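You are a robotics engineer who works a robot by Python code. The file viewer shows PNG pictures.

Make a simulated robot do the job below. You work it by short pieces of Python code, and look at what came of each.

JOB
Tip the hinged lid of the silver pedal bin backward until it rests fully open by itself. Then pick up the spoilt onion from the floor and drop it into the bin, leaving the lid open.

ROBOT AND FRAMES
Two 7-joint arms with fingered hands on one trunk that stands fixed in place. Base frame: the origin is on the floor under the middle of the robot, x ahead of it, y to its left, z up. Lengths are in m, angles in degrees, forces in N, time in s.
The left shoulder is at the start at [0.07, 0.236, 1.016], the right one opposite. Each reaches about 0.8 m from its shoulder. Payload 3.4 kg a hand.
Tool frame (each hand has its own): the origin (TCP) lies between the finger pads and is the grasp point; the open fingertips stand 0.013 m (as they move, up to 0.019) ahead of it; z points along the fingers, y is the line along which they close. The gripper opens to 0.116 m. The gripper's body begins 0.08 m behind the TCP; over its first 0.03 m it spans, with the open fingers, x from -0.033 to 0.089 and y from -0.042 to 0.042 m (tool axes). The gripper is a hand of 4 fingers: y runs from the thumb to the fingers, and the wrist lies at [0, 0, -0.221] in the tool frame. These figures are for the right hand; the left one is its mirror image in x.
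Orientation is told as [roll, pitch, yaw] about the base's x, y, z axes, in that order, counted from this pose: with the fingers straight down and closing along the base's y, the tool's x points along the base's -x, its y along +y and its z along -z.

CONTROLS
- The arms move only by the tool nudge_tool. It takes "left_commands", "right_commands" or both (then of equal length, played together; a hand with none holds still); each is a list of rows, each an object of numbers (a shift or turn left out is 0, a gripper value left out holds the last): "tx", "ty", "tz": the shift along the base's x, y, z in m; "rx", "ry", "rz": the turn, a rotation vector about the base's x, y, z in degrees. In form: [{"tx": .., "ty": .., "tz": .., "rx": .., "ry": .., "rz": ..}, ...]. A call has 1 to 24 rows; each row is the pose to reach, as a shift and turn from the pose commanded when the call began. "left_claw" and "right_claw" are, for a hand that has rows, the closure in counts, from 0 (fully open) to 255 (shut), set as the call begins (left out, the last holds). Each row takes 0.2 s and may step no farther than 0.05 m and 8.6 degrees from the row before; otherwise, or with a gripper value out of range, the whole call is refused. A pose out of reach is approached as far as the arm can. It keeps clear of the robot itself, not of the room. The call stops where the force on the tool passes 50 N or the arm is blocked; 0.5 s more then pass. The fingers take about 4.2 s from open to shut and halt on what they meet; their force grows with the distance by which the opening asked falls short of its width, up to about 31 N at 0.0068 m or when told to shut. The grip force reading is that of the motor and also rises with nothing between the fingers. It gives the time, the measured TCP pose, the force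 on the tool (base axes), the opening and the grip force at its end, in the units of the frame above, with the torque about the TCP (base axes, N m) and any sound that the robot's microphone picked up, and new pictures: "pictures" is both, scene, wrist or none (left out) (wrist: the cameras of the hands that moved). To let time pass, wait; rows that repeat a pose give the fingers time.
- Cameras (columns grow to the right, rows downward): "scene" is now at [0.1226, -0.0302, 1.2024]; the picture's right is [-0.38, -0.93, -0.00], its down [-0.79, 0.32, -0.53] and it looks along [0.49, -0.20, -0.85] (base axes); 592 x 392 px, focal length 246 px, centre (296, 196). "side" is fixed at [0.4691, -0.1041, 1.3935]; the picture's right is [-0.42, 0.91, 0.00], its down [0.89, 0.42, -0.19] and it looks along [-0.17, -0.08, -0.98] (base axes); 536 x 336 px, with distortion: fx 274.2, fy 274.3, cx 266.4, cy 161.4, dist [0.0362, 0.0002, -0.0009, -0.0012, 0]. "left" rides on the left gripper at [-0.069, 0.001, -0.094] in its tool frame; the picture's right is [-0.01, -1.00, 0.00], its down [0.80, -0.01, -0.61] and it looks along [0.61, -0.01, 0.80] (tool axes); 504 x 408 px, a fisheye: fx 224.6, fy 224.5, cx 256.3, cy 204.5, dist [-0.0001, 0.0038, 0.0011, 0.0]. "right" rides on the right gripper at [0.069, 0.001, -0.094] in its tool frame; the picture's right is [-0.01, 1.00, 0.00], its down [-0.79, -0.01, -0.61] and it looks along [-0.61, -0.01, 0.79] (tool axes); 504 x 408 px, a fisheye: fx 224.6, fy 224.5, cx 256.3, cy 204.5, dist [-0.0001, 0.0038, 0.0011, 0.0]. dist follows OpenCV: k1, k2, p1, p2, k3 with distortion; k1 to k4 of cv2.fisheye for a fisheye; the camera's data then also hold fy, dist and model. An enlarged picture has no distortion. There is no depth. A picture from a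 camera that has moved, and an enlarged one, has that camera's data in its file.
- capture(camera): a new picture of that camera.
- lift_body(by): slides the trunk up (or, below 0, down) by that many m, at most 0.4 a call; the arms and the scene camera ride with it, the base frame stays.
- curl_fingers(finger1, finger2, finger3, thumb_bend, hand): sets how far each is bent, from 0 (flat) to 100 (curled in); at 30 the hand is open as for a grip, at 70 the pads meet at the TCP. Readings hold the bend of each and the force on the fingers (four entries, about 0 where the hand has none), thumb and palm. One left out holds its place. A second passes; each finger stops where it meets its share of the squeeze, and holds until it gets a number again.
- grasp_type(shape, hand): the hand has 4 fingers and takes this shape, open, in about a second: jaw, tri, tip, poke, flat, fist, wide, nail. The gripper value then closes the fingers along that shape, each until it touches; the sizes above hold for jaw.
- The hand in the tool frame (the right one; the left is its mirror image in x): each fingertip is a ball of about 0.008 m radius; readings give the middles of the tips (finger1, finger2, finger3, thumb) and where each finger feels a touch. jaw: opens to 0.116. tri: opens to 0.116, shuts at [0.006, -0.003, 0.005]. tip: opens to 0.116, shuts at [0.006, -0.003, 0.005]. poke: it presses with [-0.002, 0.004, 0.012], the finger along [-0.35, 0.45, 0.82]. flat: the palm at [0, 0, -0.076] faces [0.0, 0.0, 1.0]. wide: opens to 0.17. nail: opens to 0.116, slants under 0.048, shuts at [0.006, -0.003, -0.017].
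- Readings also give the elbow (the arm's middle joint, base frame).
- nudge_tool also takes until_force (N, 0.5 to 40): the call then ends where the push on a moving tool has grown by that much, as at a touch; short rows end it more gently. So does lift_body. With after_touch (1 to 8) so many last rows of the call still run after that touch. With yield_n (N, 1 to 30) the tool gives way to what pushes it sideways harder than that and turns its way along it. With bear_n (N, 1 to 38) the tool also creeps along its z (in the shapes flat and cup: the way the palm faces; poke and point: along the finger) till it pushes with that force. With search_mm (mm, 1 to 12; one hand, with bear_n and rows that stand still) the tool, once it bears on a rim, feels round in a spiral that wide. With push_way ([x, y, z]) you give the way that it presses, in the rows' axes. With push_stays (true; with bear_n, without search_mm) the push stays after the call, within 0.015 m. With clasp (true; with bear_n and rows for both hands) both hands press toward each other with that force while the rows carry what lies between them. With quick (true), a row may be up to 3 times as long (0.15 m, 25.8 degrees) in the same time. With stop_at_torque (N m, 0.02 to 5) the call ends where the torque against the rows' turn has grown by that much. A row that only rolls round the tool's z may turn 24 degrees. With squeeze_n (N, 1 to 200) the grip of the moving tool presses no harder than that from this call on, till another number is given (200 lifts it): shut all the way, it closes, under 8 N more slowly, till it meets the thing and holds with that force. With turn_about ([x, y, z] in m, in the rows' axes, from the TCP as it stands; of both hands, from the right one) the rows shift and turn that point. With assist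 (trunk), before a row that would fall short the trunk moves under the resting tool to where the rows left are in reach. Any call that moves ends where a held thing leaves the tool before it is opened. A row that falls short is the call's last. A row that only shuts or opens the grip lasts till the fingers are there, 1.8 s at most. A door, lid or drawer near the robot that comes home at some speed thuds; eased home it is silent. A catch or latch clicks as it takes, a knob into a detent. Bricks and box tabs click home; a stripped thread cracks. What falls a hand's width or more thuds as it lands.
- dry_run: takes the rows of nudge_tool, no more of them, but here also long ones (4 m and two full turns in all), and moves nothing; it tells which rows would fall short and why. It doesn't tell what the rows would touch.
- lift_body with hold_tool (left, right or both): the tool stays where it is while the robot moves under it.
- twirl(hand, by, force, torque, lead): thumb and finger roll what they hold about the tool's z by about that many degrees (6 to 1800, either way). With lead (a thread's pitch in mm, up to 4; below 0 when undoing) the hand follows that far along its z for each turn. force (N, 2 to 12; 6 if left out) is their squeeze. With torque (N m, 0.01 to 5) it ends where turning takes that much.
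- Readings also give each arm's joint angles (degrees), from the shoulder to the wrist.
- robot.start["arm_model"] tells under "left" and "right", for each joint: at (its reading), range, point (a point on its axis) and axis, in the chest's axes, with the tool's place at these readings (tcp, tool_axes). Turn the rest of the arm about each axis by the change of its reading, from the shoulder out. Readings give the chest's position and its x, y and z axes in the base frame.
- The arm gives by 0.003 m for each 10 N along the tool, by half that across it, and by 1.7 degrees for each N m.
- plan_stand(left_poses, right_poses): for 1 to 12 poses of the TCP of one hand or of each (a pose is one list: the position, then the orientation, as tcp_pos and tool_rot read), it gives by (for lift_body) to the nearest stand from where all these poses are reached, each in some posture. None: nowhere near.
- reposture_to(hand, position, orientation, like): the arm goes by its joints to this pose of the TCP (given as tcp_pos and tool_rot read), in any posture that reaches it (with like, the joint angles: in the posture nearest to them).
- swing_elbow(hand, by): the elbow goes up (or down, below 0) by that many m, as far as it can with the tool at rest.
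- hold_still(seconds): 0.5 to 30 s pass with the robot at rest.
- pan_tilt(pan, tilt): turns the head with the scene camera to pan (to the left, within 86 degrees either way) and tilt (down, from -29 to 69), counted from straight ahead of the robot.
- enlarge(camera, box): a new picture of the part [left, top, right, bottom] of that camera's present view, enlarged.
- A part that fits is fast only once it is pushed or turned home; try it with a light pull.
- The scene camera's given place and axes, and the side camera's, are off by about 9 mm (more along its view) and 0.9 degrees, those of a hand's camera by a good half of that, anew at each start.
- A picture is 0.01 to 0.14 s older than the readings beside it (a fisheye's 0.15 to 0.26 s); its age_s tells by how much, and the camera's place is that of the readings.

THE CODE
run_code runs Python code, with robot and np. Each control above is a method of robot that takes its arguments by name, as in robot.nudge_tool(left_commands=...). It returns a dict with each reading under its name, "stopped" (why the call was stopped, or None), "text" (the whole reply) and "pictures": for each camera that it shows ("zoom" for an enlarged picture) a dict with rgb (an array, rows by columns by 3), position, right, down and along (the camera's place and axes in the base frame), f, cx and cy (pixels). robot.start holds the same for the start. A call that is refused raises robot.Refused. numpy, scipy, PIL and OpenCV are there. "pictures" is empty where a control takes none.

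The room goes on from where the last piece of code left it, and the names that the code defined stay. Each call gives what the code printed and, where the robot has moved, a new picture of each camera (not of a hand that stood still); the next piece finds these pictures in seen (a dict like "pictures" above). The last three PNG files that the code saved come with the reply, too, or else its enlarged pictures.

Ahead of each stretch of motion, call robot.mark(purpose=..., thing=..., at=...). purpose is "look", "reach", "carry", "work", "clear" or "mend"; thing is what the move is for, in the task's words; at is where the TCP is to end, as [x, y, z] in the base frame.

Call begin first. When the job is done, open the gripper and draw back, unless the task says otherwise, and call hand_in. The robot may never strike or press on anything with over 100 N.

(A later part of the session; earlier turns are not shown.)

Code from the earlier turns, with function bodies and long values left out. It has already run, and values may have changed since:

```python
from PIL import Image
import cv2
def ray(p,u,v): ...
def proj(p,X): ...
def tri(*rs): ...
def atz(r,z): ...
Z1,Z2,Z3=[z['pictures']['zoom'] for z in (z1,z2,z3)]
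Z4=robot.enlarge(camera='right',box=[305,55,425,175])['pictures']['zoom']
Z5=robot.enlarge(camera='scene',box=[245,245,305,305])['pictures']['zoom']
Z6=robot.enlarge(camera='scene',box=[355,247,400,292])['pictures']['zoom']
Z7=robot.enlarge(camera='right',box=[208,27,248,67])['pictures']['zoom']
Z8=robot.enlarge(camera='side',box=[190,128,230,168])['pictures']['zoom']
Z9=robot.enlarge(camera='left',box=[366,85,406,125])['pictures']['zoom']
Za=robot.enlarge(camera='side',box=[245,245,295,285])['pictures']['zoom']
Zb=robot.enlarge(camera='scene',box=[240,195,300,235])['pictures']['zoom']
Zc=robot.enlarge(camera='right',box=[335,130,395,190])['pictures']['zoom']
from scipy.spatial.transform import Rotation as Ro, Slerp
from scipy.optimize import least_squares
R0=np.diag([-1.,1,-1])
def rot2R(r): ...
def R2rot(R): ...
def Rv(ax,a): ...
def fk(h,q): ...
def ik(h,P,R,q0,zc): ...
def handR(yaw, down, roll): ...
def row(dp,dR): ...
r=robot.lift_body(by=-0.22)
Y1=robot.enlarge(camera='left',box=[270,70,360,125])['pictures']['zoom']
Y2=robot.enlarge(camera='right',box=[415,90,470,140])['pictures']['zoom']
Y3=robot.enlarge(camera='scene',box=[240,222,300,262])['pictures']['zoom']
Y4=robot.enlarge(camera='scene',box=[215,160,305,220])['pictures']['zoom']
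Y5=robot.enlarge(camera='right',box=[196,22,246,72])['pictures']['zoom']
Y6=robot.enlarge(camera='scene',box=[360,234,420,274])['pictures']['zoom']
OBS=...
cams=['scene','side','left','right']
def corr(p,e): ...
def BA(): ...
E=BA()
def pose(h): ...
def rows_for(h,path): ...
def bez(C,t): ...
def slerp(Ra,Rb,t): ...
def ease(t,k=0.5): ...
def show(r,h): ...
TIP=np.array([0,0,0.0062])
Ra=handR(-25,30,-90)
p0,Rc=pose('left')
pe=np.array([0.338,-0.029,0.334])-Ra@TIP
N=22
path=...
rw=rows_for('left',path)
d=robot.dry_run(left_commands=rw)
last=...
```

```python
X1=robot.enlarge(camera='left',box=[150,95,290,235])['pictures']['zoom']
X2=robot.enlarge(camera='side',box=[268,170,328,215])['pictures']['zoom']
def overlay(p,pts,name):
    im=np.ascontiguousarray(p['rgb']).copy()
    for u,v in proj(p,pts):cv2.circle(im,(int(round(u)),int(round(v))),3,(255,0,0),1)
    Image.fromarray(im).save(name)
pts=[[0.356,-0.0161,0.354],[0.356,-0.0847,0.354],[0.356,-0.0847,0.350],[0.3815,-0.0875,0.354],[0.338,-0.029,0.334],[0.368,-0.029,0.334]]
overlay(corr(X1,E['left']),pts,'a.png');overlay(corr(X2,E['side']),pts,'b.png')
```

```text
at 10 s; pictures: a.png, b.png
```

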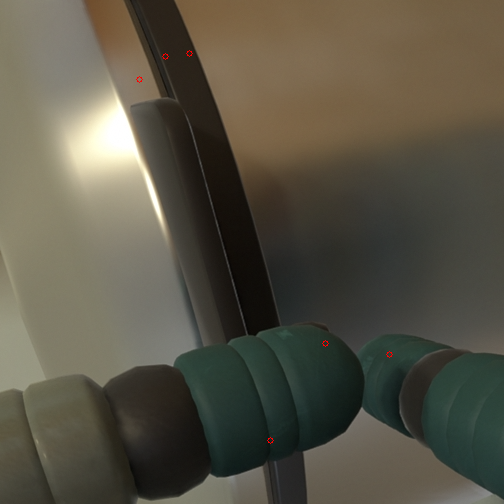

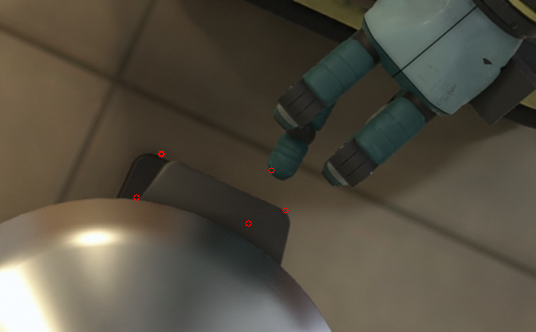

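```python
OBS['tabM']=[o for o in OBS['tabM'] if o[0]!='side']+[('side',X2,171,158),('left',X1,165,97)]
OBS['tabP']+=[('side',X2,293,214)]
OBS['rootM']+=[('side',X2,138,199),('left',X1,131,106)]
OBS['rootP']+=[('side',X2,280,265)]
OBS['thumb']=[('side',X2,283,165),('left',X1,403,381)]
E=BA()
p,R=pose('left');print('thumb by readings',p+R@TIP,X1['f'],X2['f'])
for n in('tabM','rootM','tabP','rootP'):
    print(n,[(c,atz(ray(corr(q,E[c]),u,v),0.354)[:2].tolist()) for c,q,u,v in OBS[n]])
```

```text
tabP [ 0.359  -0.0141  0.3555] [0.0011 0.0012 0.0019]
tabM [ 0.359  -0.0816  0.3561] [0.0011 0.0013 0.0015]
rootP [ 0.385  -0.0093  0.356 ] [0.0012 0.0012 0.0031]
rootM [ 0.3843 -0.0861  0.3572] [0.0012 0.0013 0.0015]
apex [ 0.5044 -0.0482  0.391 ] [0.0017 0.0015 0.0026]
hM [ 0.6279 -0.0825  0.3597] [0.0023 0.0019 0.0033]
hP [ 0.6279 -0.0133  0.3602] [0.0034 0.002  0.0055]
otip [ 0.288  -0.5018  0.0768] [0.0021 0.0024 0.0046]
oc [ 0.2819 -0.5042  0.0302] [0.0022 0.0025 0.005 ]
f_cross [ 2.881e-01 -4.580e-01  1.000e-04] [0.0021 0.002  0.001 ]
thumb [ 0.3359 -0.0268  0.3346] [0.0023 0.0011 0.0019]
16.294106182600746 [[ 0.0068 -0.0016 -0.0003 -0.0042  0.0027 -0.002 ]
 [ 0.002   0.0013  0.0031 -0.0019 -0.0015  0.0115]
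 [ 0.0008 -0.0038  0.0042 -0.0022 -0.0013 -0.0009]
 [-0.0013  0.0009  0.0025 -0.0003  0.0046  0.0043]]
thumb by readings [ 0.33764493 -0.02906348  0.3344626 ] 692.8 2023.2
tabM [('scene', [0.3591, -0.081]), ('right', [0.3593, -0.0806]), ('left', [0.3589, -0.0823]), ('left', [0.3587, -0.0825]), ('right', [0.3586, -0.0786]), ('scene', [0.3608, -0.0822]), ('side', [0.3589, -0.0807]), ('left', [0.3679, -0.0834])]
rootM [('scene', [0.384, -0.0864]), ('left', [0.384, -0.0873]), ('scene', [0.3854, -0.0872]), ('right', [0.3839, -0.0844]), ('right', [0.3851, -0.0842]), ('side', [0.3848, -0.0873]), ('left', [0.4017, -0.0896])]
tabP [('scene', [0.3596, -0.014]), ('right', [0.3601, -0.0129]), ('side', [0.3577, -0.0134]), ('left', [0.3589, -0.0126]), ('left', [0.3588, -0.0147]), ('right', [0.3585, -0.0127]), ('scene', [0.3598, -0.0155]), ('side', [0.3587, -0.0133])]
rootP [('scene', [0.3851, -0.0088]), ('left', [0.3848, -0.0097]), ('scene', [0.3859, -0.0089]), ('side', [0.3847, -0.0091])]
at 10 s; pictures: none, as the robot has not moved
```

```python
H=np.array([0.625,-0.028,0.355]);c0=np.array([0.371,-0.028,0.344])
def arc(a,dr=0):
    R=handR(-25,30-10*max(a,0)/90,-90)
    return H+Rv([0,1,0],a)@(c0-H+np.array([dr,0,0]))-R@TIP,R
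path=[(np.array([x,-0.028,z])-Ra@TIP,Ra) for x,z in((0.346,0.334),(0.357,0.334),(0.366,0.335),(0.370,0.338),(0.371,0.342))]
path+=[arc(a) for a in(0.5,2,4.5,8,12,16,20,24,28,32,36,40,44,47.5,50)]
robot.mark(purpose='work',thing='lid of the silver pedal bin',at=[float(v) for v in arc(95)[0].round(3)])
last=robot.nudge_tool(left_commands=rows_for('left',path));show(last,'left');print(last['left_fingertips'])
X3=robot.enlarge(camera='left',box=[170,70,340,240])['pictures']['zoom']
```

```text
left 20 rows, max step [0.018 0.444]
stopped None t 14.8
  tcp_pos [0.448, -0.0242, 0.5434]
  tool_rot [65.6, -0.1, -115.2]
  ft_force [0.3, -0.2, -0.7]
  ft_torque [0.04, -0.01, 0.0]
  opening 0.0
  grasp_force 0.1
  finger forces [0.0, 0.0, 0.1, 0.0, 0.7, 0.0]
  joint angles [73.2, 31.1, -109.9, 128.1, -7.6, -73.8, 96.6]
  elbow [0.3044, 0.3537, 0.714]
  chest [0.0008, -0.0003, 0.7966] ['left_touch: [-, -, -, [0.001, 0.0072, 0.008]]', "left joints allow a turn about the tool's z of: [320.0, -170.0]"]
[[-0.0193, 0.0136, -0.0211], [0.0195, 0.0126, -0.0203], [0.0184, -0.0123, -0.0208], [-0.0012, 0.001, 0.0055]]
at 15 s; pictures: scene, left, side, 038_zoom.png
```

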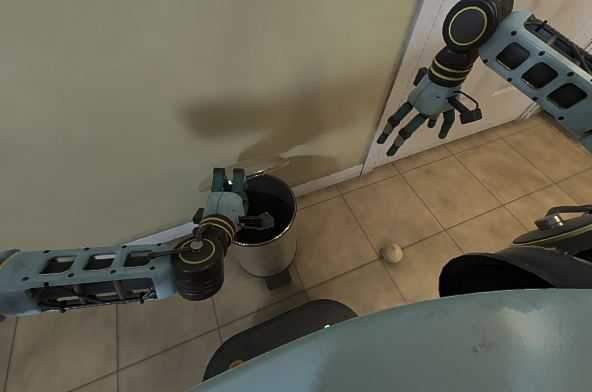

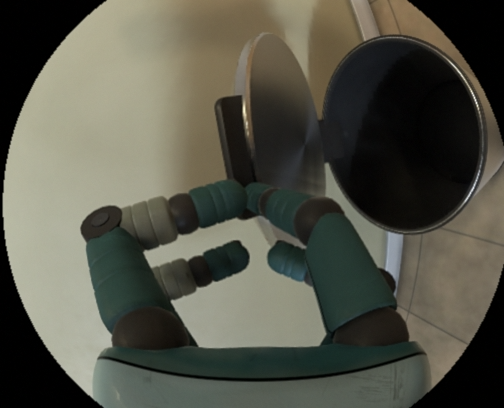

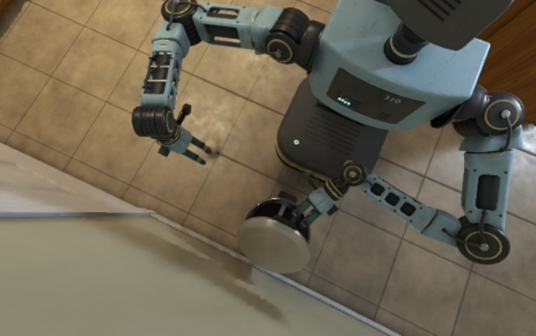

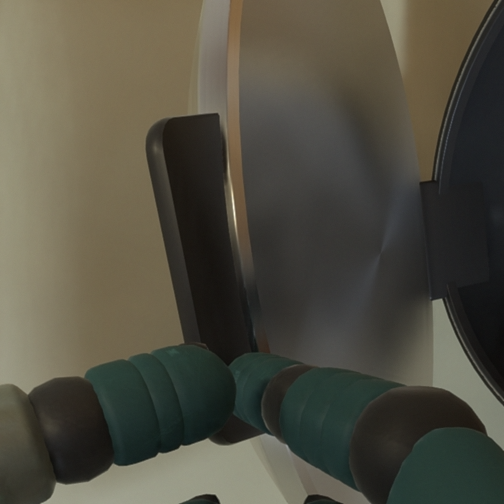

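```python
q=corr(X3,E['left'])
def aty(r,y):
    o,d=r;return (o+d*(y-o[1])/d[1]).round(4)
def lidpt(p,a): return H+Rv([0,1,0],a)@(np.array(p)-H)
pts=[lidpt(p,50) for p in([0.360,-0.0825,0.356],[0.360,-0.0825,0.352],[0.360,-0.015,0.352],[0.385,-0.087,0.352],[0.385,-0.010,0.352])]
p,R=pose('left');th=p+R@np.array(last['left_fingertips'][3]);print(th,np.round(pts,4))
overlay(q,pts+[th,[0.625,-0.083,0.355],[0.625,-0.014,0.355]],'a.png')
X4=robot.enlarge(camera='scene',box=[195,140,305,215])['pictures']['zoom']
overlay(corr(X4,E['scene']),pts+[th],'b.png')
X5=robot.enlarge(camera='right',box=[400,130,504,260])['pictures']['zoom']
overlay(corr(X5,E['right']),pts+[th],'c.png')
```

```text
[ 0.4523939  -0.02759646  0.54204071] [[ 0.4554 -0.0825  0.5586]
 [ 0.4524 -0.0825  0.5561]
 [ 0.4524 -0.015   0.5561]
 [ 0.4684 -0.087   0.5369]
 [ 0.4684 -0.01    0.5369]]
at 15 s; pictures: a.png, b.png, c.png
```

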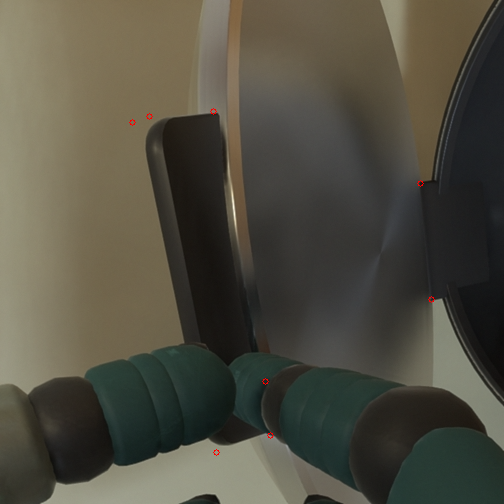

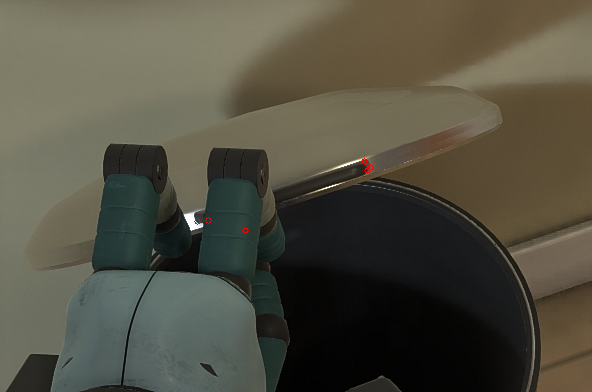

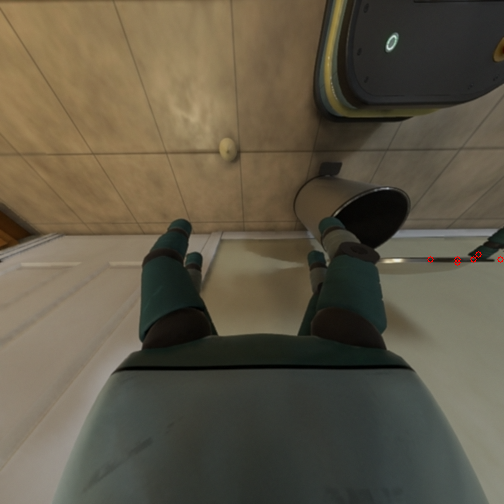

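```python
path=[arc(a,0.004*min(1,(a-50)/25)) for a in(52,55.5,59.5,63.5,67.5,71.5,75.5,79,82,84)]
last=robot.nudge_tool(left_commands=rows_for('left',path));show(last,'left')
path=[arc(a,0.004) for a in(86,88,90,92,94)]
last=robot.nudge_tool(left_commands=rows_for('left',path),until_force=2.5);show(last,'left');print(last['left_fingertips'])
```

```text
left 10 rows, max step [0.018 0.444]
stopped None t 17.3
  tcp_pos [0.5835, -0.0234, 0.6064]
  tool_rot [69.4, -0.1, -114.8]
  ft_force [0.1, -0.6, 0.1]
  ft_torque [0.02, -0.03, 0.01]
  opening 0.0
  grasp_force 0.1
  finger forces [0.0, 0.1, 0.0, 0.0, 0.2, 0.1]
  joint angles [82.7, 30.0, -102.4, 108.8, 4.6, -53.9, 91.5]
  elbow [0.3159, 0.3492, 0.7593]
  chest [0.001, -0.0004, 0.7973] ["left joints allow a turn about the tool's z of: [320.0, -170.0]"]
left 5 rows, max step [0.009 0.272]
stopped None t 19.4
  tcp_pos [0.6239, -0.0279, 0.6056]
  tool_rot [70.4, 0.1, -115.2]
  ft_force [0.1, -0.1, -0.4]
  ft_torque [-0.01, 0.02, 0.01]
  opening 0.0
  grasp_force 0.1
  finger forces [0.0, 0.1, 0.0, 0.0, 0.0, 0.0]
  joint angles [81.9, 27.3, -100.9, 98.9, 4.6, -46.6, 90.0]
  elbow [0.324, 0.3377, 0.7545]
  chest [0.0011, -0.0004, 0.7973] ["left joints allow a turn about the tool's z of: [320.0, -170.0]"]
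[[-0.0193, 0.0136, -0.0211], [0.0195, 0.0126, -0.0203], [0.0184, -0.0123, -0.0208], [-0.0005, 0.001, 0.0064]]
at 19 s; pictures: scene, left, side
```

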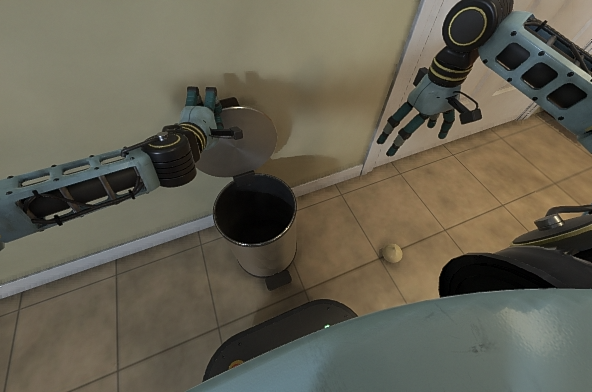

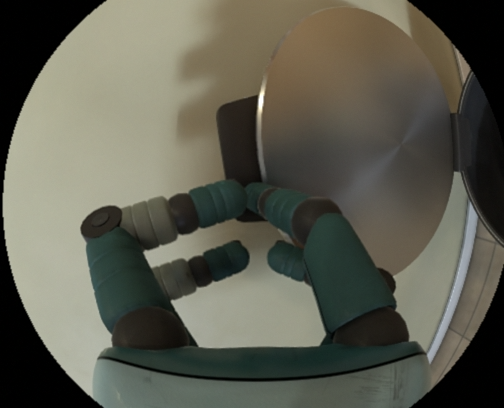

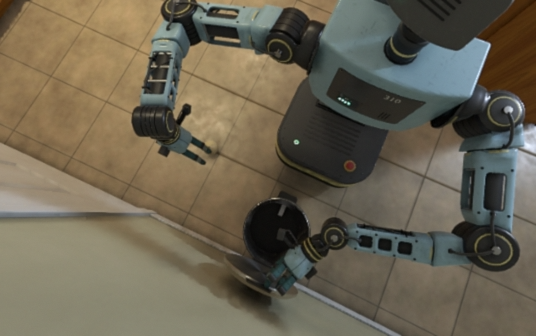

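```python
X6=robot.enlarge(camera='left',box=[170,70,340,240])['pictures']['zoom']
X7=robot.enlarge(camera='side',box=[215,235,315,305])['pictures']['zoom']
X8=robot.enlarge(camera='scene',box=[180,85,310,185])['pictures']['zoom']
p,R=pose('left');th=p+R@np.array(last['left_fingertips'][3]);print(th)
pts=[lidpt(p,a) for a in(94,100) for p in([0.362,-0.0825,0.352],[0.362,-0.015,0.352],[0.385,-0.087,0.352])]
overlay(corr(X6,E['left']),pts,'a.png');overlay(corr(X7,E['side']),pts+[th],'b.png');overlay(corr(X8,E['scene']),pts,'c.png')
```

```text
[ 0.62944689 -0.03106043  0.6043943 ]
at 19 s; pictures: a.png, b.png, c.png
```

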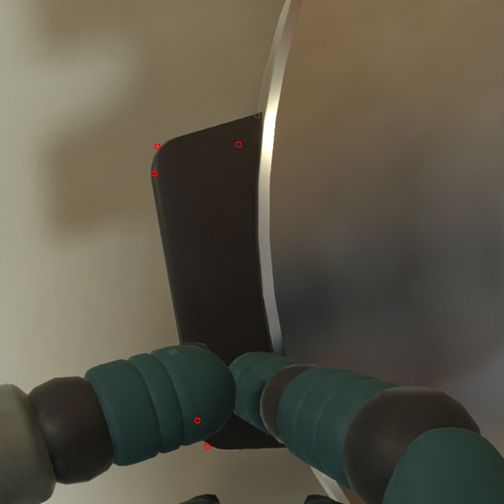

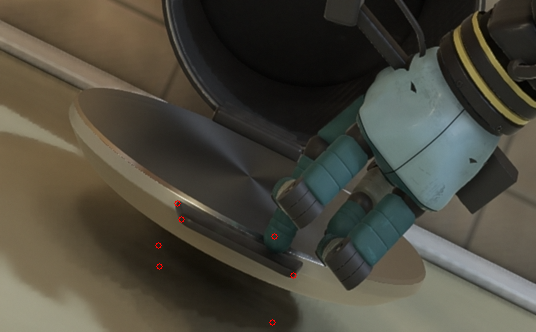

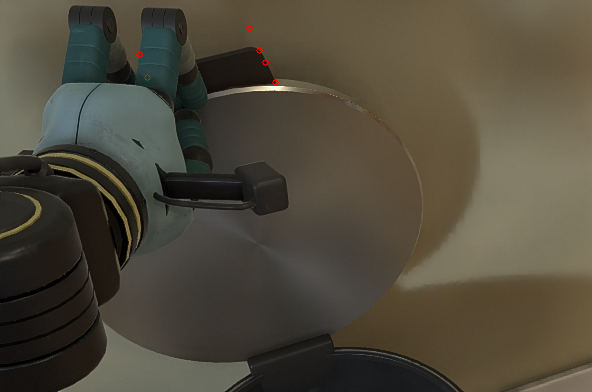

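```python
dy=np.array([0,pose('left')[0][1]-arc(94,0.004)[0][1],0])
path=[(arc(a,0.004)[0]+dy,arc(a)[1]) for a in np.r_[np.arange(94.7,98.3,0.7),np.arange(98.7,106,0.5)]]
robot.mark(purpose='work',thing='lid of the silver pedal bin',at=[float(v) for v in arc(102,0.004)[0].round(3)])
last=robot.nudge_tool(left_commands=rows_for('left',path),until_force=1.5);show(last,'left');print(last['left_fingertips'])
X7=robot.enlarge(camera='side',box=[215,235,315,305])['pictures']['zoom']
X8=robot.enlarge(camera='scene',box=[160,85,340,295])['pictures']['zoom']
p,R=pose('left');th=p+R@np.array(last['left_fingertips'][3]);print(th)
pts=[lidpt(p,a) for a in(94,100,105) for p in([0.362,-0.0825,0.352],[0.362,-0.015,0.352])]
overlay(corr(X7,E['side']),pts+[th],'b.png');overlay(corr(X8,E['scene']),pts,'c.png')
```

```text
left 21 rows, max step [0.006 0.255]
stopped stopped in row 5 (left hand): the force on the tool changed by as much as was asked; the commanded pose now lies on the row's line, as far along as the tool got t 21.0
  tcp_pos [0.6363, -0.0276, 0.6074]
  tool_rot [70.6, 0.0, -114.8]
  ft_force [0.3, 0.3, -0.1]
  ft_torque [0.0, 0.0, 0.0]
  opening 0.0
  grasp_force 0.0
  finger forces [0.0, 0.0, 0.1, 0.1, 0.0, 0.0]
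  joint angles [83.2, 25.9, -101.8, 95.9, 5.6, -45.1, 90.7]
  elbow [0.3258, 0.3307, 0.7595]
  chest [0.0011, -0.0004, 0.7966] ["left joints allow a turn about the tool's z of: [320.0, -170.0]", "stopped in row 5 (left hand): the force on the tool changed by as much as was asked; the commanded pose now lies on the row's line, as far along as the tool got"]
[[-0.0193, 0.0136, -0.0211], [0.0195, 0.0126, -0.0203], [0.0184, -0.0123, -0.0208], [-0.0004, 0.0006, 0.0063]]
[ 0.64170742 -0.03053922  0.60587332]
at 21 s; pictures: scene, left, side, b.png, c.png
```

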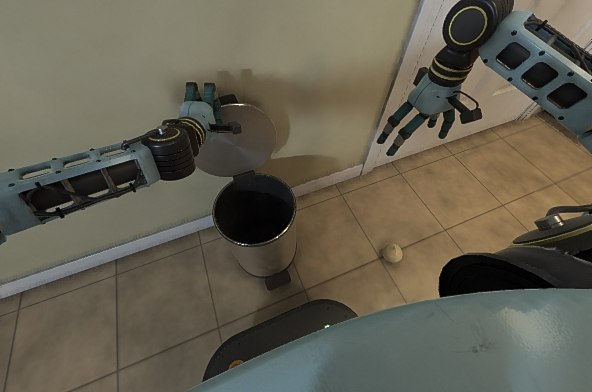

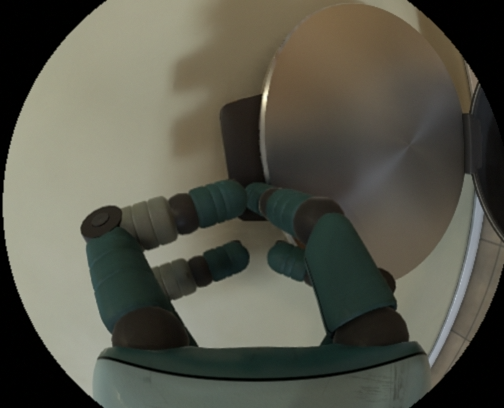

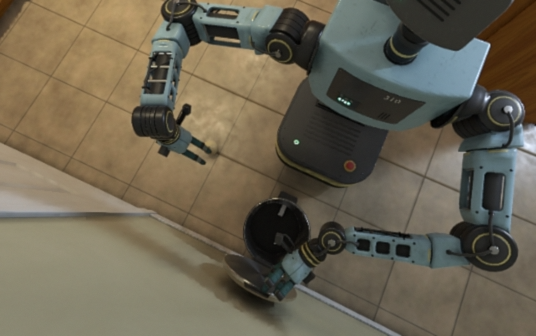

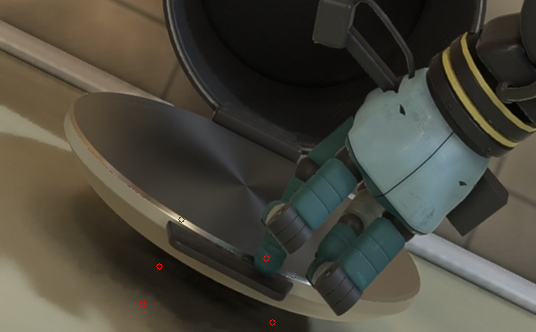

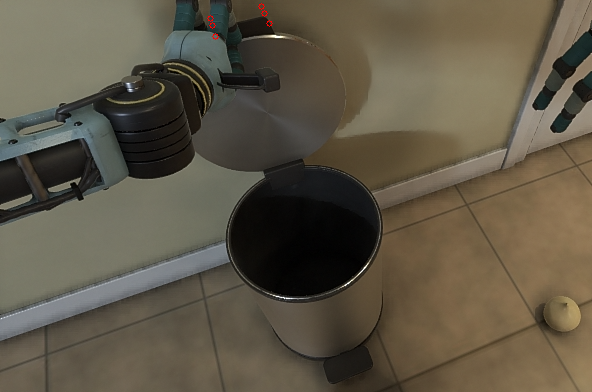

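```python
path=[(arc(a,0.003)[0]+dy,arc(a)[1]) for a in np.arange(97.3,106,0.5)]
last=robot.nudge_tool(left_commands=rows_for('left',path),until_force=2.5);show(last,'left');print(last['left_fingertips'])
X7=robot.enlarge(camera='side',box=[215,240,315,310])['pictures']['zoom']
X8b=robot.enlarge(camera='scene',box=[160,85,340,295])['pictures']['zoom']
p,R=pose('left');th=p+R@np.array(last['left_fingertips'][3]);print(th)
overlay(corr(X7,E['side']),pts+[th],'b.png');overlay(corr(X8b,E['scene']),pts,'c.png')
```

```text
left 18 rows, max step [0.004 0.291]
stopped stopped in row 2 (left hand): the force on the tool changed by as much as was asked; the commanded pose now lies on the row's line, as far along as the tool got t 21.9
  tcp_pos [0.6369, -0.0269, 0.6072]
  tool_rot [71.0, 0.1, -114.8]
  ft_force [0.4, 0.5, 0.6]
  ft_torque [0.03, -0.02, -0.02]
  opening 0.0
  grasp_force 0.1
  finger forces [0.1, 0.0, 0.1, 0.0, 0.1, 0.0]
  joint angles [82.7, 25.9, -101.4, 95.8, 4.8, -45.1, 90.7]
  elbow [0.3256, 0.3311, 0.7567]
  chest [0.0012, -0.0004, 0.7966] ["left joints allow a turn about the tool's z of: [320.0, -170.0]", "stopped in row 2 (left hand): the force on the tool changed by as much as was asked; the commanded pose now lies on the row's line, as far along as the tool got"]
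[[-0.0193, 0.0136, -0.0211], [0.0195, 0.0126, -0.0203], [0.0184, -0.0123, -0.0208], [-0.0004, 0.0006, 0.0063]]
[ 0.64231805 -0.02984127  0.60571554]
at 22 s; pictures: scene, side, b.png, c.png
```

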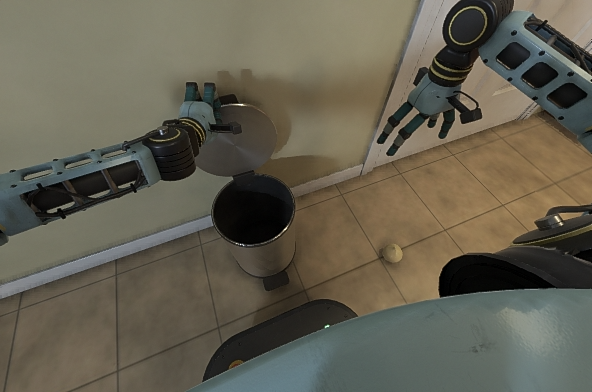

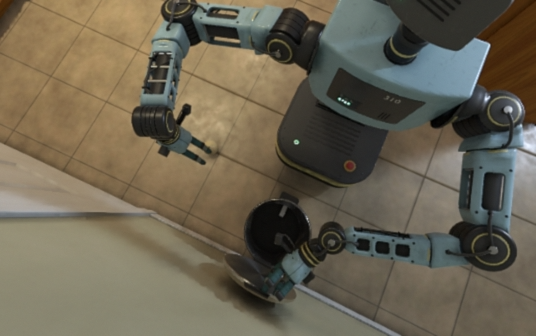

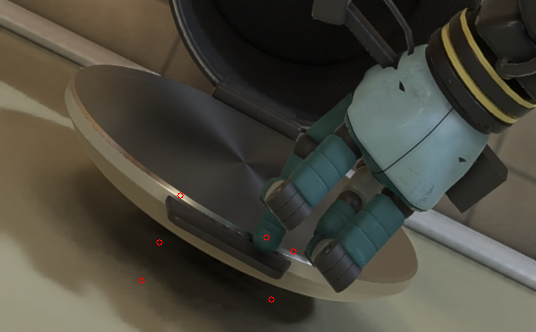

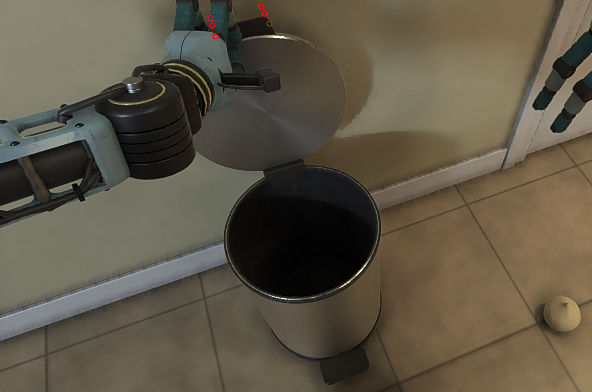

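```python
p0,Rc=pose('left');pe=np.array([0.46,0.24,0.59]);Re=handR(-15,50,-90)
N=13
path=[(bez([p0,[0.53,0.0,0.625],[0.47,0.10,0.62],pe],ease(i/N,0.7)),slerp(Rc,Re,ease((i-2)/(N-2),0.8))) for i in range(1,N+1)]
rw=rows_for('left',path)
d=robot.dry_run(left_commands=rw);print(d['text'])
if d['text'].startswith('every row'):
    robot.mark(purpose='clear',thing='lid of the silver pedal bin',at=pe.tolist())
    last=robot.nudge_tool(left_commands=rw);show(last,'left')
X8c=robot.enlarge(camera='scene',box=[160,85,340,295])['pictures']['zoom']
X7=robot.enlarge(camera='side',box=[205,185,335,315])['pictures']['zoom']
pr,Rr=pose('right')
for dz in(0.16,0.2,0.24,0.28):
    print(dz,robot.dry_run(right_commands=[row(np.array(p)+[0,0,dz]-pr,np.eye(3)) for p in([0.284,-0.504,0.16],[0.284,-0.504,0.025])])['text'].splitlines()[0])
    print(ik('right',np.array([0.284,-0.504,0.025]),R0,np.array(last['right_joint angles']),0.797-dz)[0].round(0))
```

```text
left 13 rows, max step [0.035 4.125]
every row is in reach
left fingertips at the last pose, as now bent (base frame): [[0.452, 0.222, 0.615], [0.461, 0.259, 0.614], [0.443, 0.263, 0.599], [0.464, 0.237, 0.586]]
stopped None t 25.1
  tcp_pos [0.4608, 0.2392, 0.5913]
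  tool_rot [40.2, -0.3, -105.0]
  ft_force [-0.5, -0.1, 0.0]
  ft_torque [0.02, 0.02, -0.02]
  opening 0.0
  grasp_force 0.0
  finger forces [0.0, 0.1, 0.1, 0.1, 0.1, 0.1]
  joint angles [98.7, 84.9, -107.1, 139.0, 54.2, -54.5, 50.6]
  elbow [0.1226, 0.5074, 0.7951]
  chest [0.0017, -0.0016, 0.7964] ["left joints allow a turn about the tool's z of: [220.0, -120.0]"]
0.16 every row is in reach
[ -8.  51. -23.  64.  61. -49. -99.]
0.2 every row is in reach
[-15.  59. -19.  76.  63. -51. -93.]
0.24 every row is in reach
[-24.  66. -13.  86.  66. -53. -89.]
0.28 every row is in reach
[-36.  64.   6.  94.  63. -61. -89.]
at 25 s; pictures: scene, left, side, 058_zoom.png, 059_zoom.png
```

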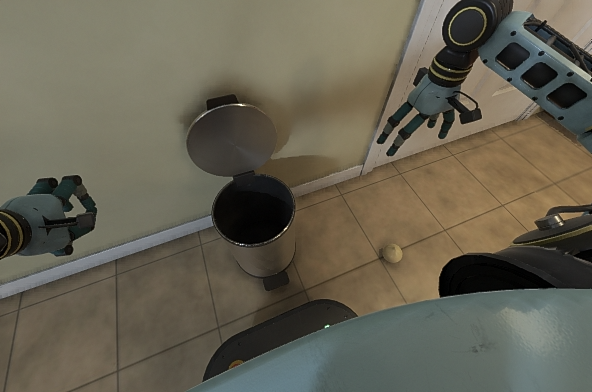

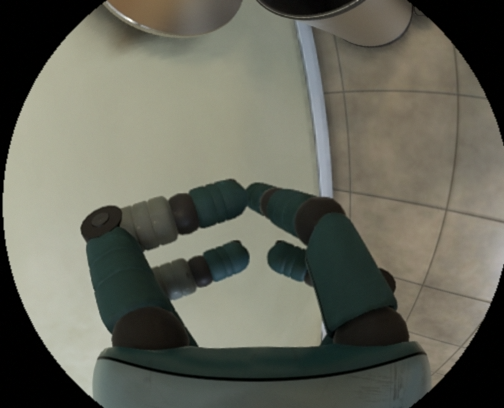

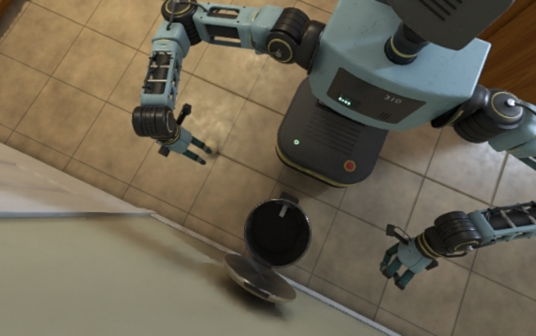

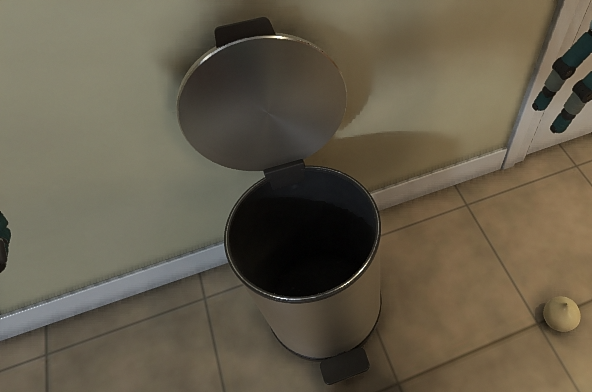

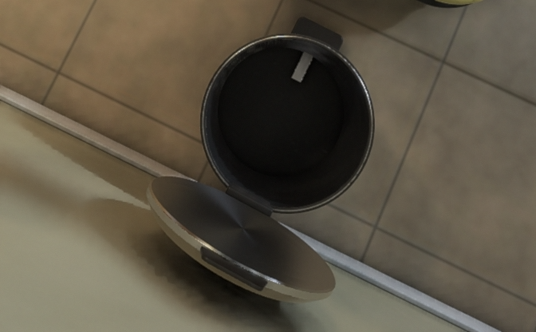

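```python
dz=0.18
W=[([0.284,-0.504,0.16],0),([0.284,-0.504,0.025],0),([0.30,-0.48,0.25],0),([0.40,-0.30,0.44],25),([0.49,-0.05,0.44],45),([0.495,-0.045,0.28],45)]
d=robot.dry_run(right_commands=[row(np.array(p)+[0,0,dz]-pr,Rv([0,0,1],y)) for p,y in W]);print(d['text'])
robot.mark(purpose='reach',thing='spoilt onion',at=[0.284,-0.504,0.028])
last=robot.lift_body(by=-dz);show(last,'right')
p0,Rc=pose('right');pe=np.array([0.284,-0.504,0.125]);N=12
path=[(bez([p0,[0.295,-0.495,0.28],pe],ease(i/N,0.7)),slerp(Rc,R0,i/N)) for i in range(1,N+1)]
last=robot.nudge_tool(right_commands=rows_for('right',path));show(last,'right')
O1=robot.enlarge(camera='right',box=[166,60,346,240])['pictures']['zoom']
```

```text
every row is in reach
right fingertips at the last pose, as now bent (base frame): [[0.433, -0.012, 0.457], [0.46, 0.015, 0.457], [0.553, -0.078, 0.457], [0.527, -0.105, 0.457]]
stopped None t 27.7
  tcp_pos [0.3897, -0.4059, 0.4214]
  tool_rot [0.0, 0.1, 0.0]
  ft_force [-0.1, 0.4, -0.1]
  ft_torque [-0.02, 0.02, -0.02]
  opening 0.1159
  grasp_force 0.0
  finger forces [0.0, 0.1, 0.0, 0.1, 0.0, 0.1]
  joint angles [13.2, 78.1, -1.8, 114.4, 83.9, -105.2, -64.9]
  elbow [0.1118, -0.502, 0.5643]
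  chest [0.001, -0.0002, 0.6165] []
right 12 rows, max step [0.037 0.008]
stopped None t 30.5
  tcp_pos [0.2848, -0.503, 0.124]
  tool_rot [0.0, 0.2, 0.1]
  ft_force [-0.5, 0.1, -0.9]
  ft_torque [0.0, -0.01, 0.01]
  opening 0.1159
  grasp_force 0.2
  finger forces [0.0, 0.1, 0.1, 0.0, 0.0, 0.1]
  joint angles [-30.9, 48.5, 14.8, 93.9, 51.9, -73.1, -97.2]
  elbow [0.0012, -0.4453, 0.4548]
  chest [0.0006, -0.0002, 0.6166] ["right joints allow a turn about the tool's z of: [360.0, -90.0]"]
at 30 s; pictures: scene, right, left, side, 068_zoom.png
```

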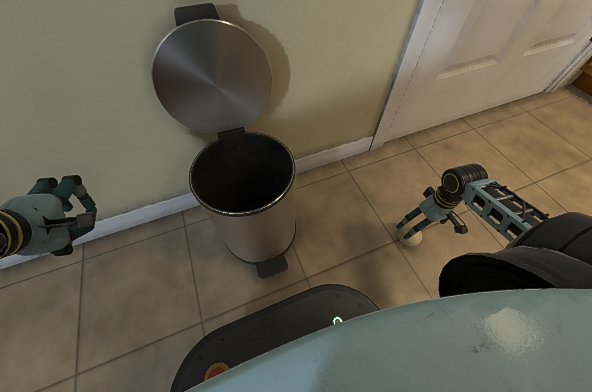

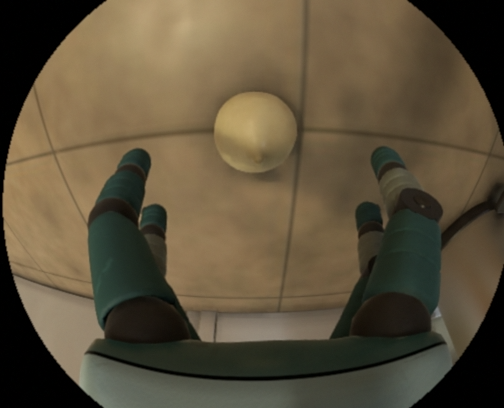

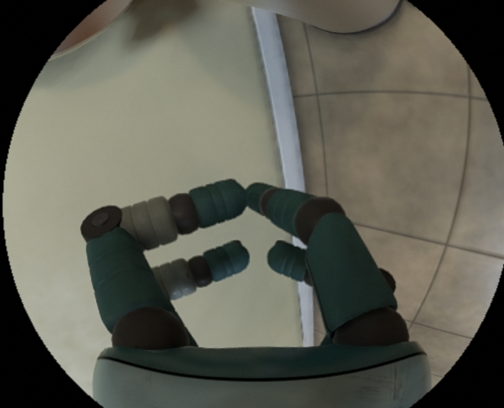

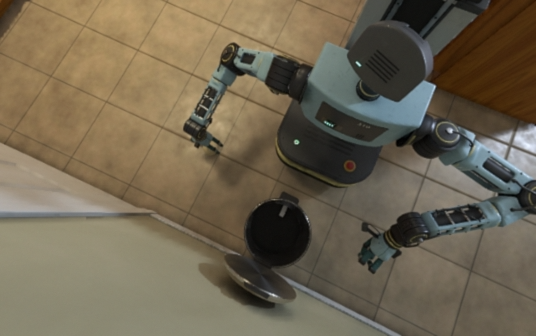

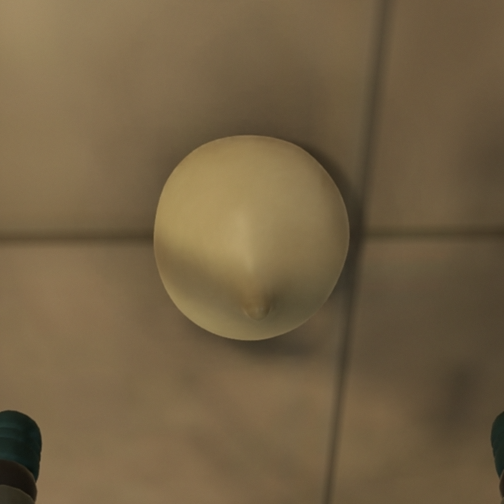

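```python
OBS['otip']+=[('right',O1,257,312)];OBS['oc']+=[('right',O1,251,239)];OBS['f_cross']+=[('right',O1,358,236)]
E=BA()
q=corr(O1,E['right'])
for z in(.028,.033,.038):
    c=atz(ray(q,251,239),z);print(c,196/q['f']*((c-q['position'])@q['along']))
B1=robot.enlarge(camera='scene',box=[170,120,320,225])['pictures']['zoom']
```

```text
tabP [ 0.3597 -0.0147  0.3545] [0.001  0.0011 0.0018]
tabM [ 0.3598 -0.0822  0.3552] [0.001  0.0012 0.0014]
rootP [ 0.3857 -0.0098  0.3553] [0.0011 0.0012 0.0031]
rootM [ 0.385  -0.0867  0.3563] [0.001  0.0012 0.0014]
apex [ 0.5054 -0.0484  0.39  ] [0.0015 0.0014 0.0025]
hM [ 0.6291 -0.0825  0.3587] [0.0022 0.0019 0.0033]
hP [ 0.6288 -0.0132  0.3592] [0.0033 0.002  0.0055]
otip [ 0.2901 -0.5029  0.0754] [0.0016 0.0016 0.0019]
oc [ 0.2836 -0.5049  0.0282] [0.0016 0.0016 0.0024]
f_cross [ 2.914e-01 -4.590e-01  4.000e-04] [0.0014 0.0016 0.0009]
thumb [ 0.3366 -0.0271  0.3335] [0.0023 0.0011 0.0018]
19.61400349604337 [[ 0.0078 -0.003  -0.0023 -0.0033  0.0029 -0.0009]
 [ 0.0009  0.0003  0.001  -0.002  -0.0017  0.0116]
 [ 0.0019 -0.0026  0.0027 -0.0018 -0.0019 -0.0006]
 [-0.0043  0.0004  0.0008  0.      0.0038  0.0049]]
[ 0.2835 -0.5048  0.028 ] 0.07348114287313526
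[ 0.2818 -0.5048  0.033 ] 0.07153759480606978
[ 0.2801 -0.5047  0.038 ] 0.06959392177194208
at 30 s; pictures: 070_zoom.png
```

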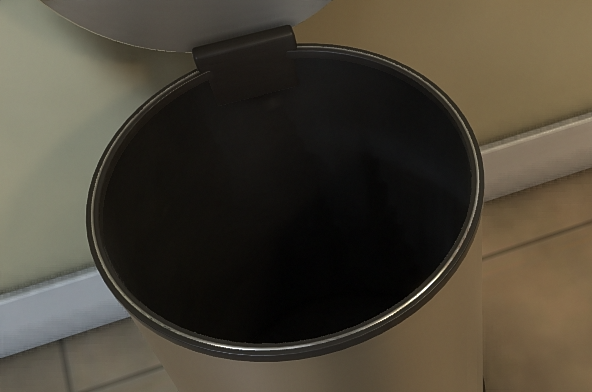

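```python
q=corr(B1,E['scene'])
P=np.array([atz(ray(q,*u),0.351) for u in[(87,225),(484,185),(260,358),(340,46),(140,93),(400,322),(130,312),(440,90)]])
A=np.c_[2*P[:,:2],np.ones(len(P))];s=np.linalg.lstsq(A,(P[:,:2]**2).sum(1),rcond=None)[0];print('bin mouth',s[:2],np.sqrt(s[2]+s[0]**2+s[1]**2))
p0,Rc=pose('right');pe=np.array([0.285,-0.504,0.027]);N=7
robot.mark(purpose='reach',thing='spoilt onion',at=pe.tolist())
path=[(bez([p0,pe],ease(i/N,0.8)),slerp(Rc,R0,i/N)) for i in range(1,N+1)]
last=robot.nudge_tool(right_commands=rows_for('right',path),right_claw=40);show(last,'right')
if not last['stopped']:
    last=robot.nudge_tool(right_commands=[{}],right_claw=255,squeeze_n=12);show(last,'right');print(last['right_fingertips'])
```

```text
bin mouth [ 0.50238754 -0.04282078] 0.12442850596316957
right 7 rows, max step [0.019 0.032]
stopped None t 32.3
  tcp_pos [0.2833, -0.5037, 0.0279]
  tool_rot [0.0, -0.1, 0.1]
  ft_force [0.1, -0.1, -1.0]
  ft_torque [0.01, 0.04, 0.02]
  opening 0.0992
  grasp_force 0.1
  finger forces [0.0, 0.0, 0.0, 0.0, 0.0, 0.0]
  joint angles [-16.0, 41.7, 0.8, 71.3, 47.3, -60.9, -104.9]
  elbow [0.0453, -0.4181, 0.4132]
  chest [0.0007, -0.0002, 0.6166] ["right joints allow a turn about the tool's z of: [360.0, -80.0]"]
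stopped None t 35.6
  tcp_pos [0.2844, -0.5053, 0.0276]
  tool_rot [0.0, -0.1, 0.1]
  ft_force [-0.7, -0.5, -0.1]
  ft_torque [0.0, 0.03, -0.02]
  opening 0.056
  grasp_force 12.6
  finger forces [10.8, 9.9, 9.7, 0.0, 11.1, 0.0]
  joint angles [-16.2, 41.7, 1.0, 71.4, 47.3, -60.9, -104.9]
  elbow [0.0408, -0.4174, 0.4127]
  chest [0.0007, -0.0003, 0.6166] ['right_touch: [[0.0159, 0.0321, 0.0026], [-0.0155, 0.0313, 0.0039], [-0.0161, -0.0327, 0.0021], [0.017, -0.0318, 0.0037]]', "right joints allow a turn about the tool's z of: [360.0, -80.0]"]
[[0.0186, 0.0367, 0.0052], [-0.0183, 0.0362, 0.0051], [-0.0192, -0.0366, 0.0035], [0.0183, -0.0362, 0.0046]]
at 36 s; pictures: scene, right, side
```

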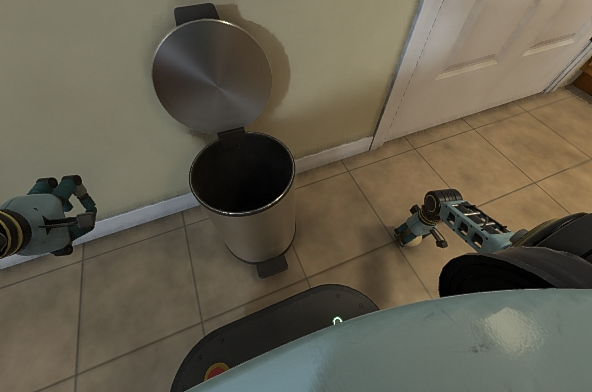

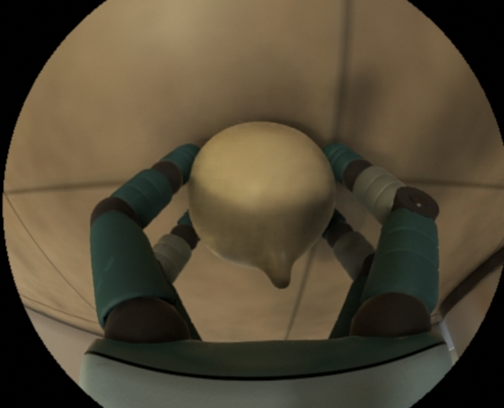

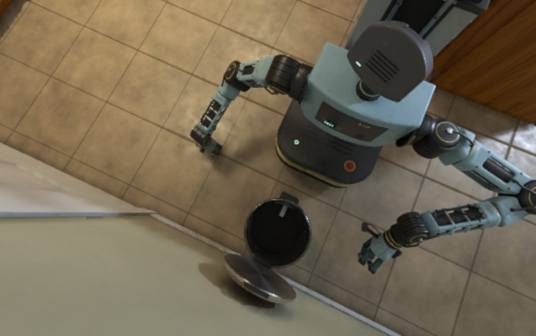

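```python
def bylen(C,ts):
    u=np.linspace(0,1,400);P=np.array([bez(C,t) for t in u]);s=np.r_[0,np.cumsum(np.linalg.norm(np.diff(P,axis=0),axis=1))]
    return [bez(C,np.interp(t*s[-1],s,u)) for t in ts]
p0,Rc=pose('right');pe=np.array([0.498,-0.044,0.42]);Re=Rv([0,0,1],35)@R0;N=24
v=np.minimum(1,np.minimum((np.arange(N)+0.8)/4,(N-np.arange(N))/3.5));ts=np.cumsum(v)/v.sum()
PP=bylen([p0,[0.284,-0.505,0.35],[0.40,-0.44,0.53],[0.49,-0.10,0.50],pe],ts)
path=[(p,slerp(Rc,Re,ease((t-0.1)/0.85,0.7))) for p,t in zip(PP,ts)]
print(np.round(PP[10:],3).tolist())
rw=rows_for('right',path)
d=robot.dry_run(right_commands=rw);print(d['text'])
if d['text'].startswith('every row'):
    robot.mark(purpose='carry',thing='spoilt onion',at=[0.502,-0.043,0.28])
    last=robot.nudge_tool(right_commands=rw);show(last,'right')
```

```text
[[0.348, -0.43, 0.37], [0.363, -0.406, 0.398], [0.378, -0.379, 0.421], [0.393, -0.349, 0.44], [0.409, -0.316, 0.455], [0.424, -0.281, 0.465], [0.438, -0.245, 0.471], [0.451, -0.209, 0.474], [0.464, -0.172, 0.472], [0.476, -0.135, 0.466], [0.486, -0.098, 0.456], [0.493, -0.069, 0.442], [0.497, -0.051, 0.428], [0.498, -0.044, 0.42]]
right 24 rows, max step [0.039 2.634]
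every row is in reach
right fingertips at the last pose, as now bent (base frame): [[0.461, -0.023, 0.415], [0.492, -0.003, 0.415], [0.534, -0.062, 0.416], [0.502, -0.083, 0.416]]
stopped None t 42.9
  tcp_pos [0.4969, -0.0426, 0.4206]
  tool_rot [0.2, 0.1, 34.7]
  ft_force [0.0, 0.0, -1.5]
  ft_torque [0.02, 0.04, -0.02]
  opening 0.0563
  grasp_force 12.0
  finger forces [10.4, 10.5, 10.9, 0.0, 11.2, 0.0]
  joint angles [92.1, 19.9, -88.0, 83.5, 91.6, -93.0, -61.0]
  elbow [0.3353, -0.3004, 0.628]
  chest [0.0018, 0.0011, 0.6147] ['right_touch: [[0.0163, 0.0319, 0.0035], [-0.0152, 0.0308, 0.0043], [-0.0161, -0.0322, 0.0023], [0.0162, -0.0316, 0.0041]]', "right joints allow a turn about the tool's z of: [230.0, -110.0]"]
at 43 s; pictures: scene, right, side
```

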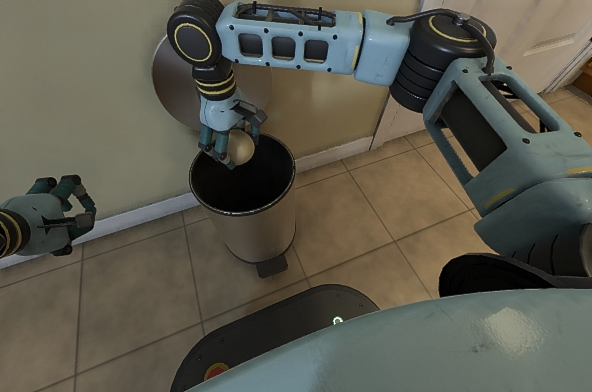

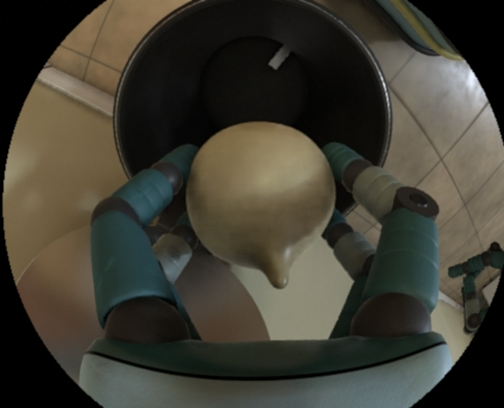

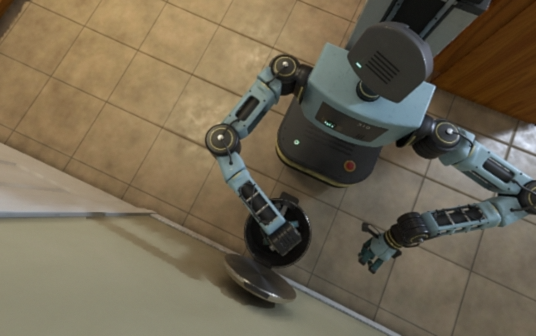

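```python
p0,Rc=pose('right');pe=np.array([0.502,-0.042,0.27]);N=7
path=[(bez([p0,pe],ease(i/N,0.8)),Rc) for i in range(1,N+1)]
robot.mark(purpose='carry',thing='spoilt onion',at=pe.tolist())
last=robot.nudge_tool(right_commands=rows_for('right',path));show(last,'right')
if not last['stopped']:
    robot.mark(purpose='clear',thing='spoilt onion',at=pe.tolist())
    last=robot.nudge_tool(right_commands=[{}],right_claw=20);show(last,'right')
```

```text
right 7 rows, max step [0.03 0.  ]
stopped None t 44.8
  tcp_pos [0.5033, -0.0429, 0.2683]
  tool_rot [0.2, 0.2, 34.8]
  ft_force [0.2, 0.5, -1.8]
  ft_torque [0.02, 0.0, 0.01]
  opening 0.0563
  grasp_force 12.1
  finger forces [10.4, 10.6, 10.9, 0.0, 11.2, 0.1]
  joint angles [78.5, 16.9, -96.3, 76.5, 81.3, -78.2, -63.6]
  elbow [0.3345, -0.2844, 0.5575]
  chest [0.0018, 0.0011, 0.6142] ['right_touch: [[0.0163, 0.0321, 0.0031], [-0.015, 0.0314, 0.0041], [-0.0166, -0.0323, 0.0021], [0.0164, -0.0316, 0.0045]]', "right joints allow a turn about the tool's z of: [240.0, -100.0]"]
stopped None t 46.1
  tcp_pos [0.5028, -0.0419, 0.27]
  tool_rot [0.2, 0.1, 34.7]
  ft_force [0.2, -0.1, -0.5]
  ft_torque [0.0, 0.0, 0.01]
  opening 0.1061
  grasp_force 0.0
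  finger forces [0.1, 0.1, 0.0, 0.0, 0.1, 0.0]
  joint angles [78.6, 16.9, -96.2, 76.6, 81.3, -78.2, -63.6]
  elbow [0.3345, -0.2844, 0.5575]
  chest [0.0016, 0.0011, 0.6142] ["right joints allow a turn about the tool's z of: [240.0, -100.0]", 'heard: thud']
at 47 s; pictures: scene, right, side
```

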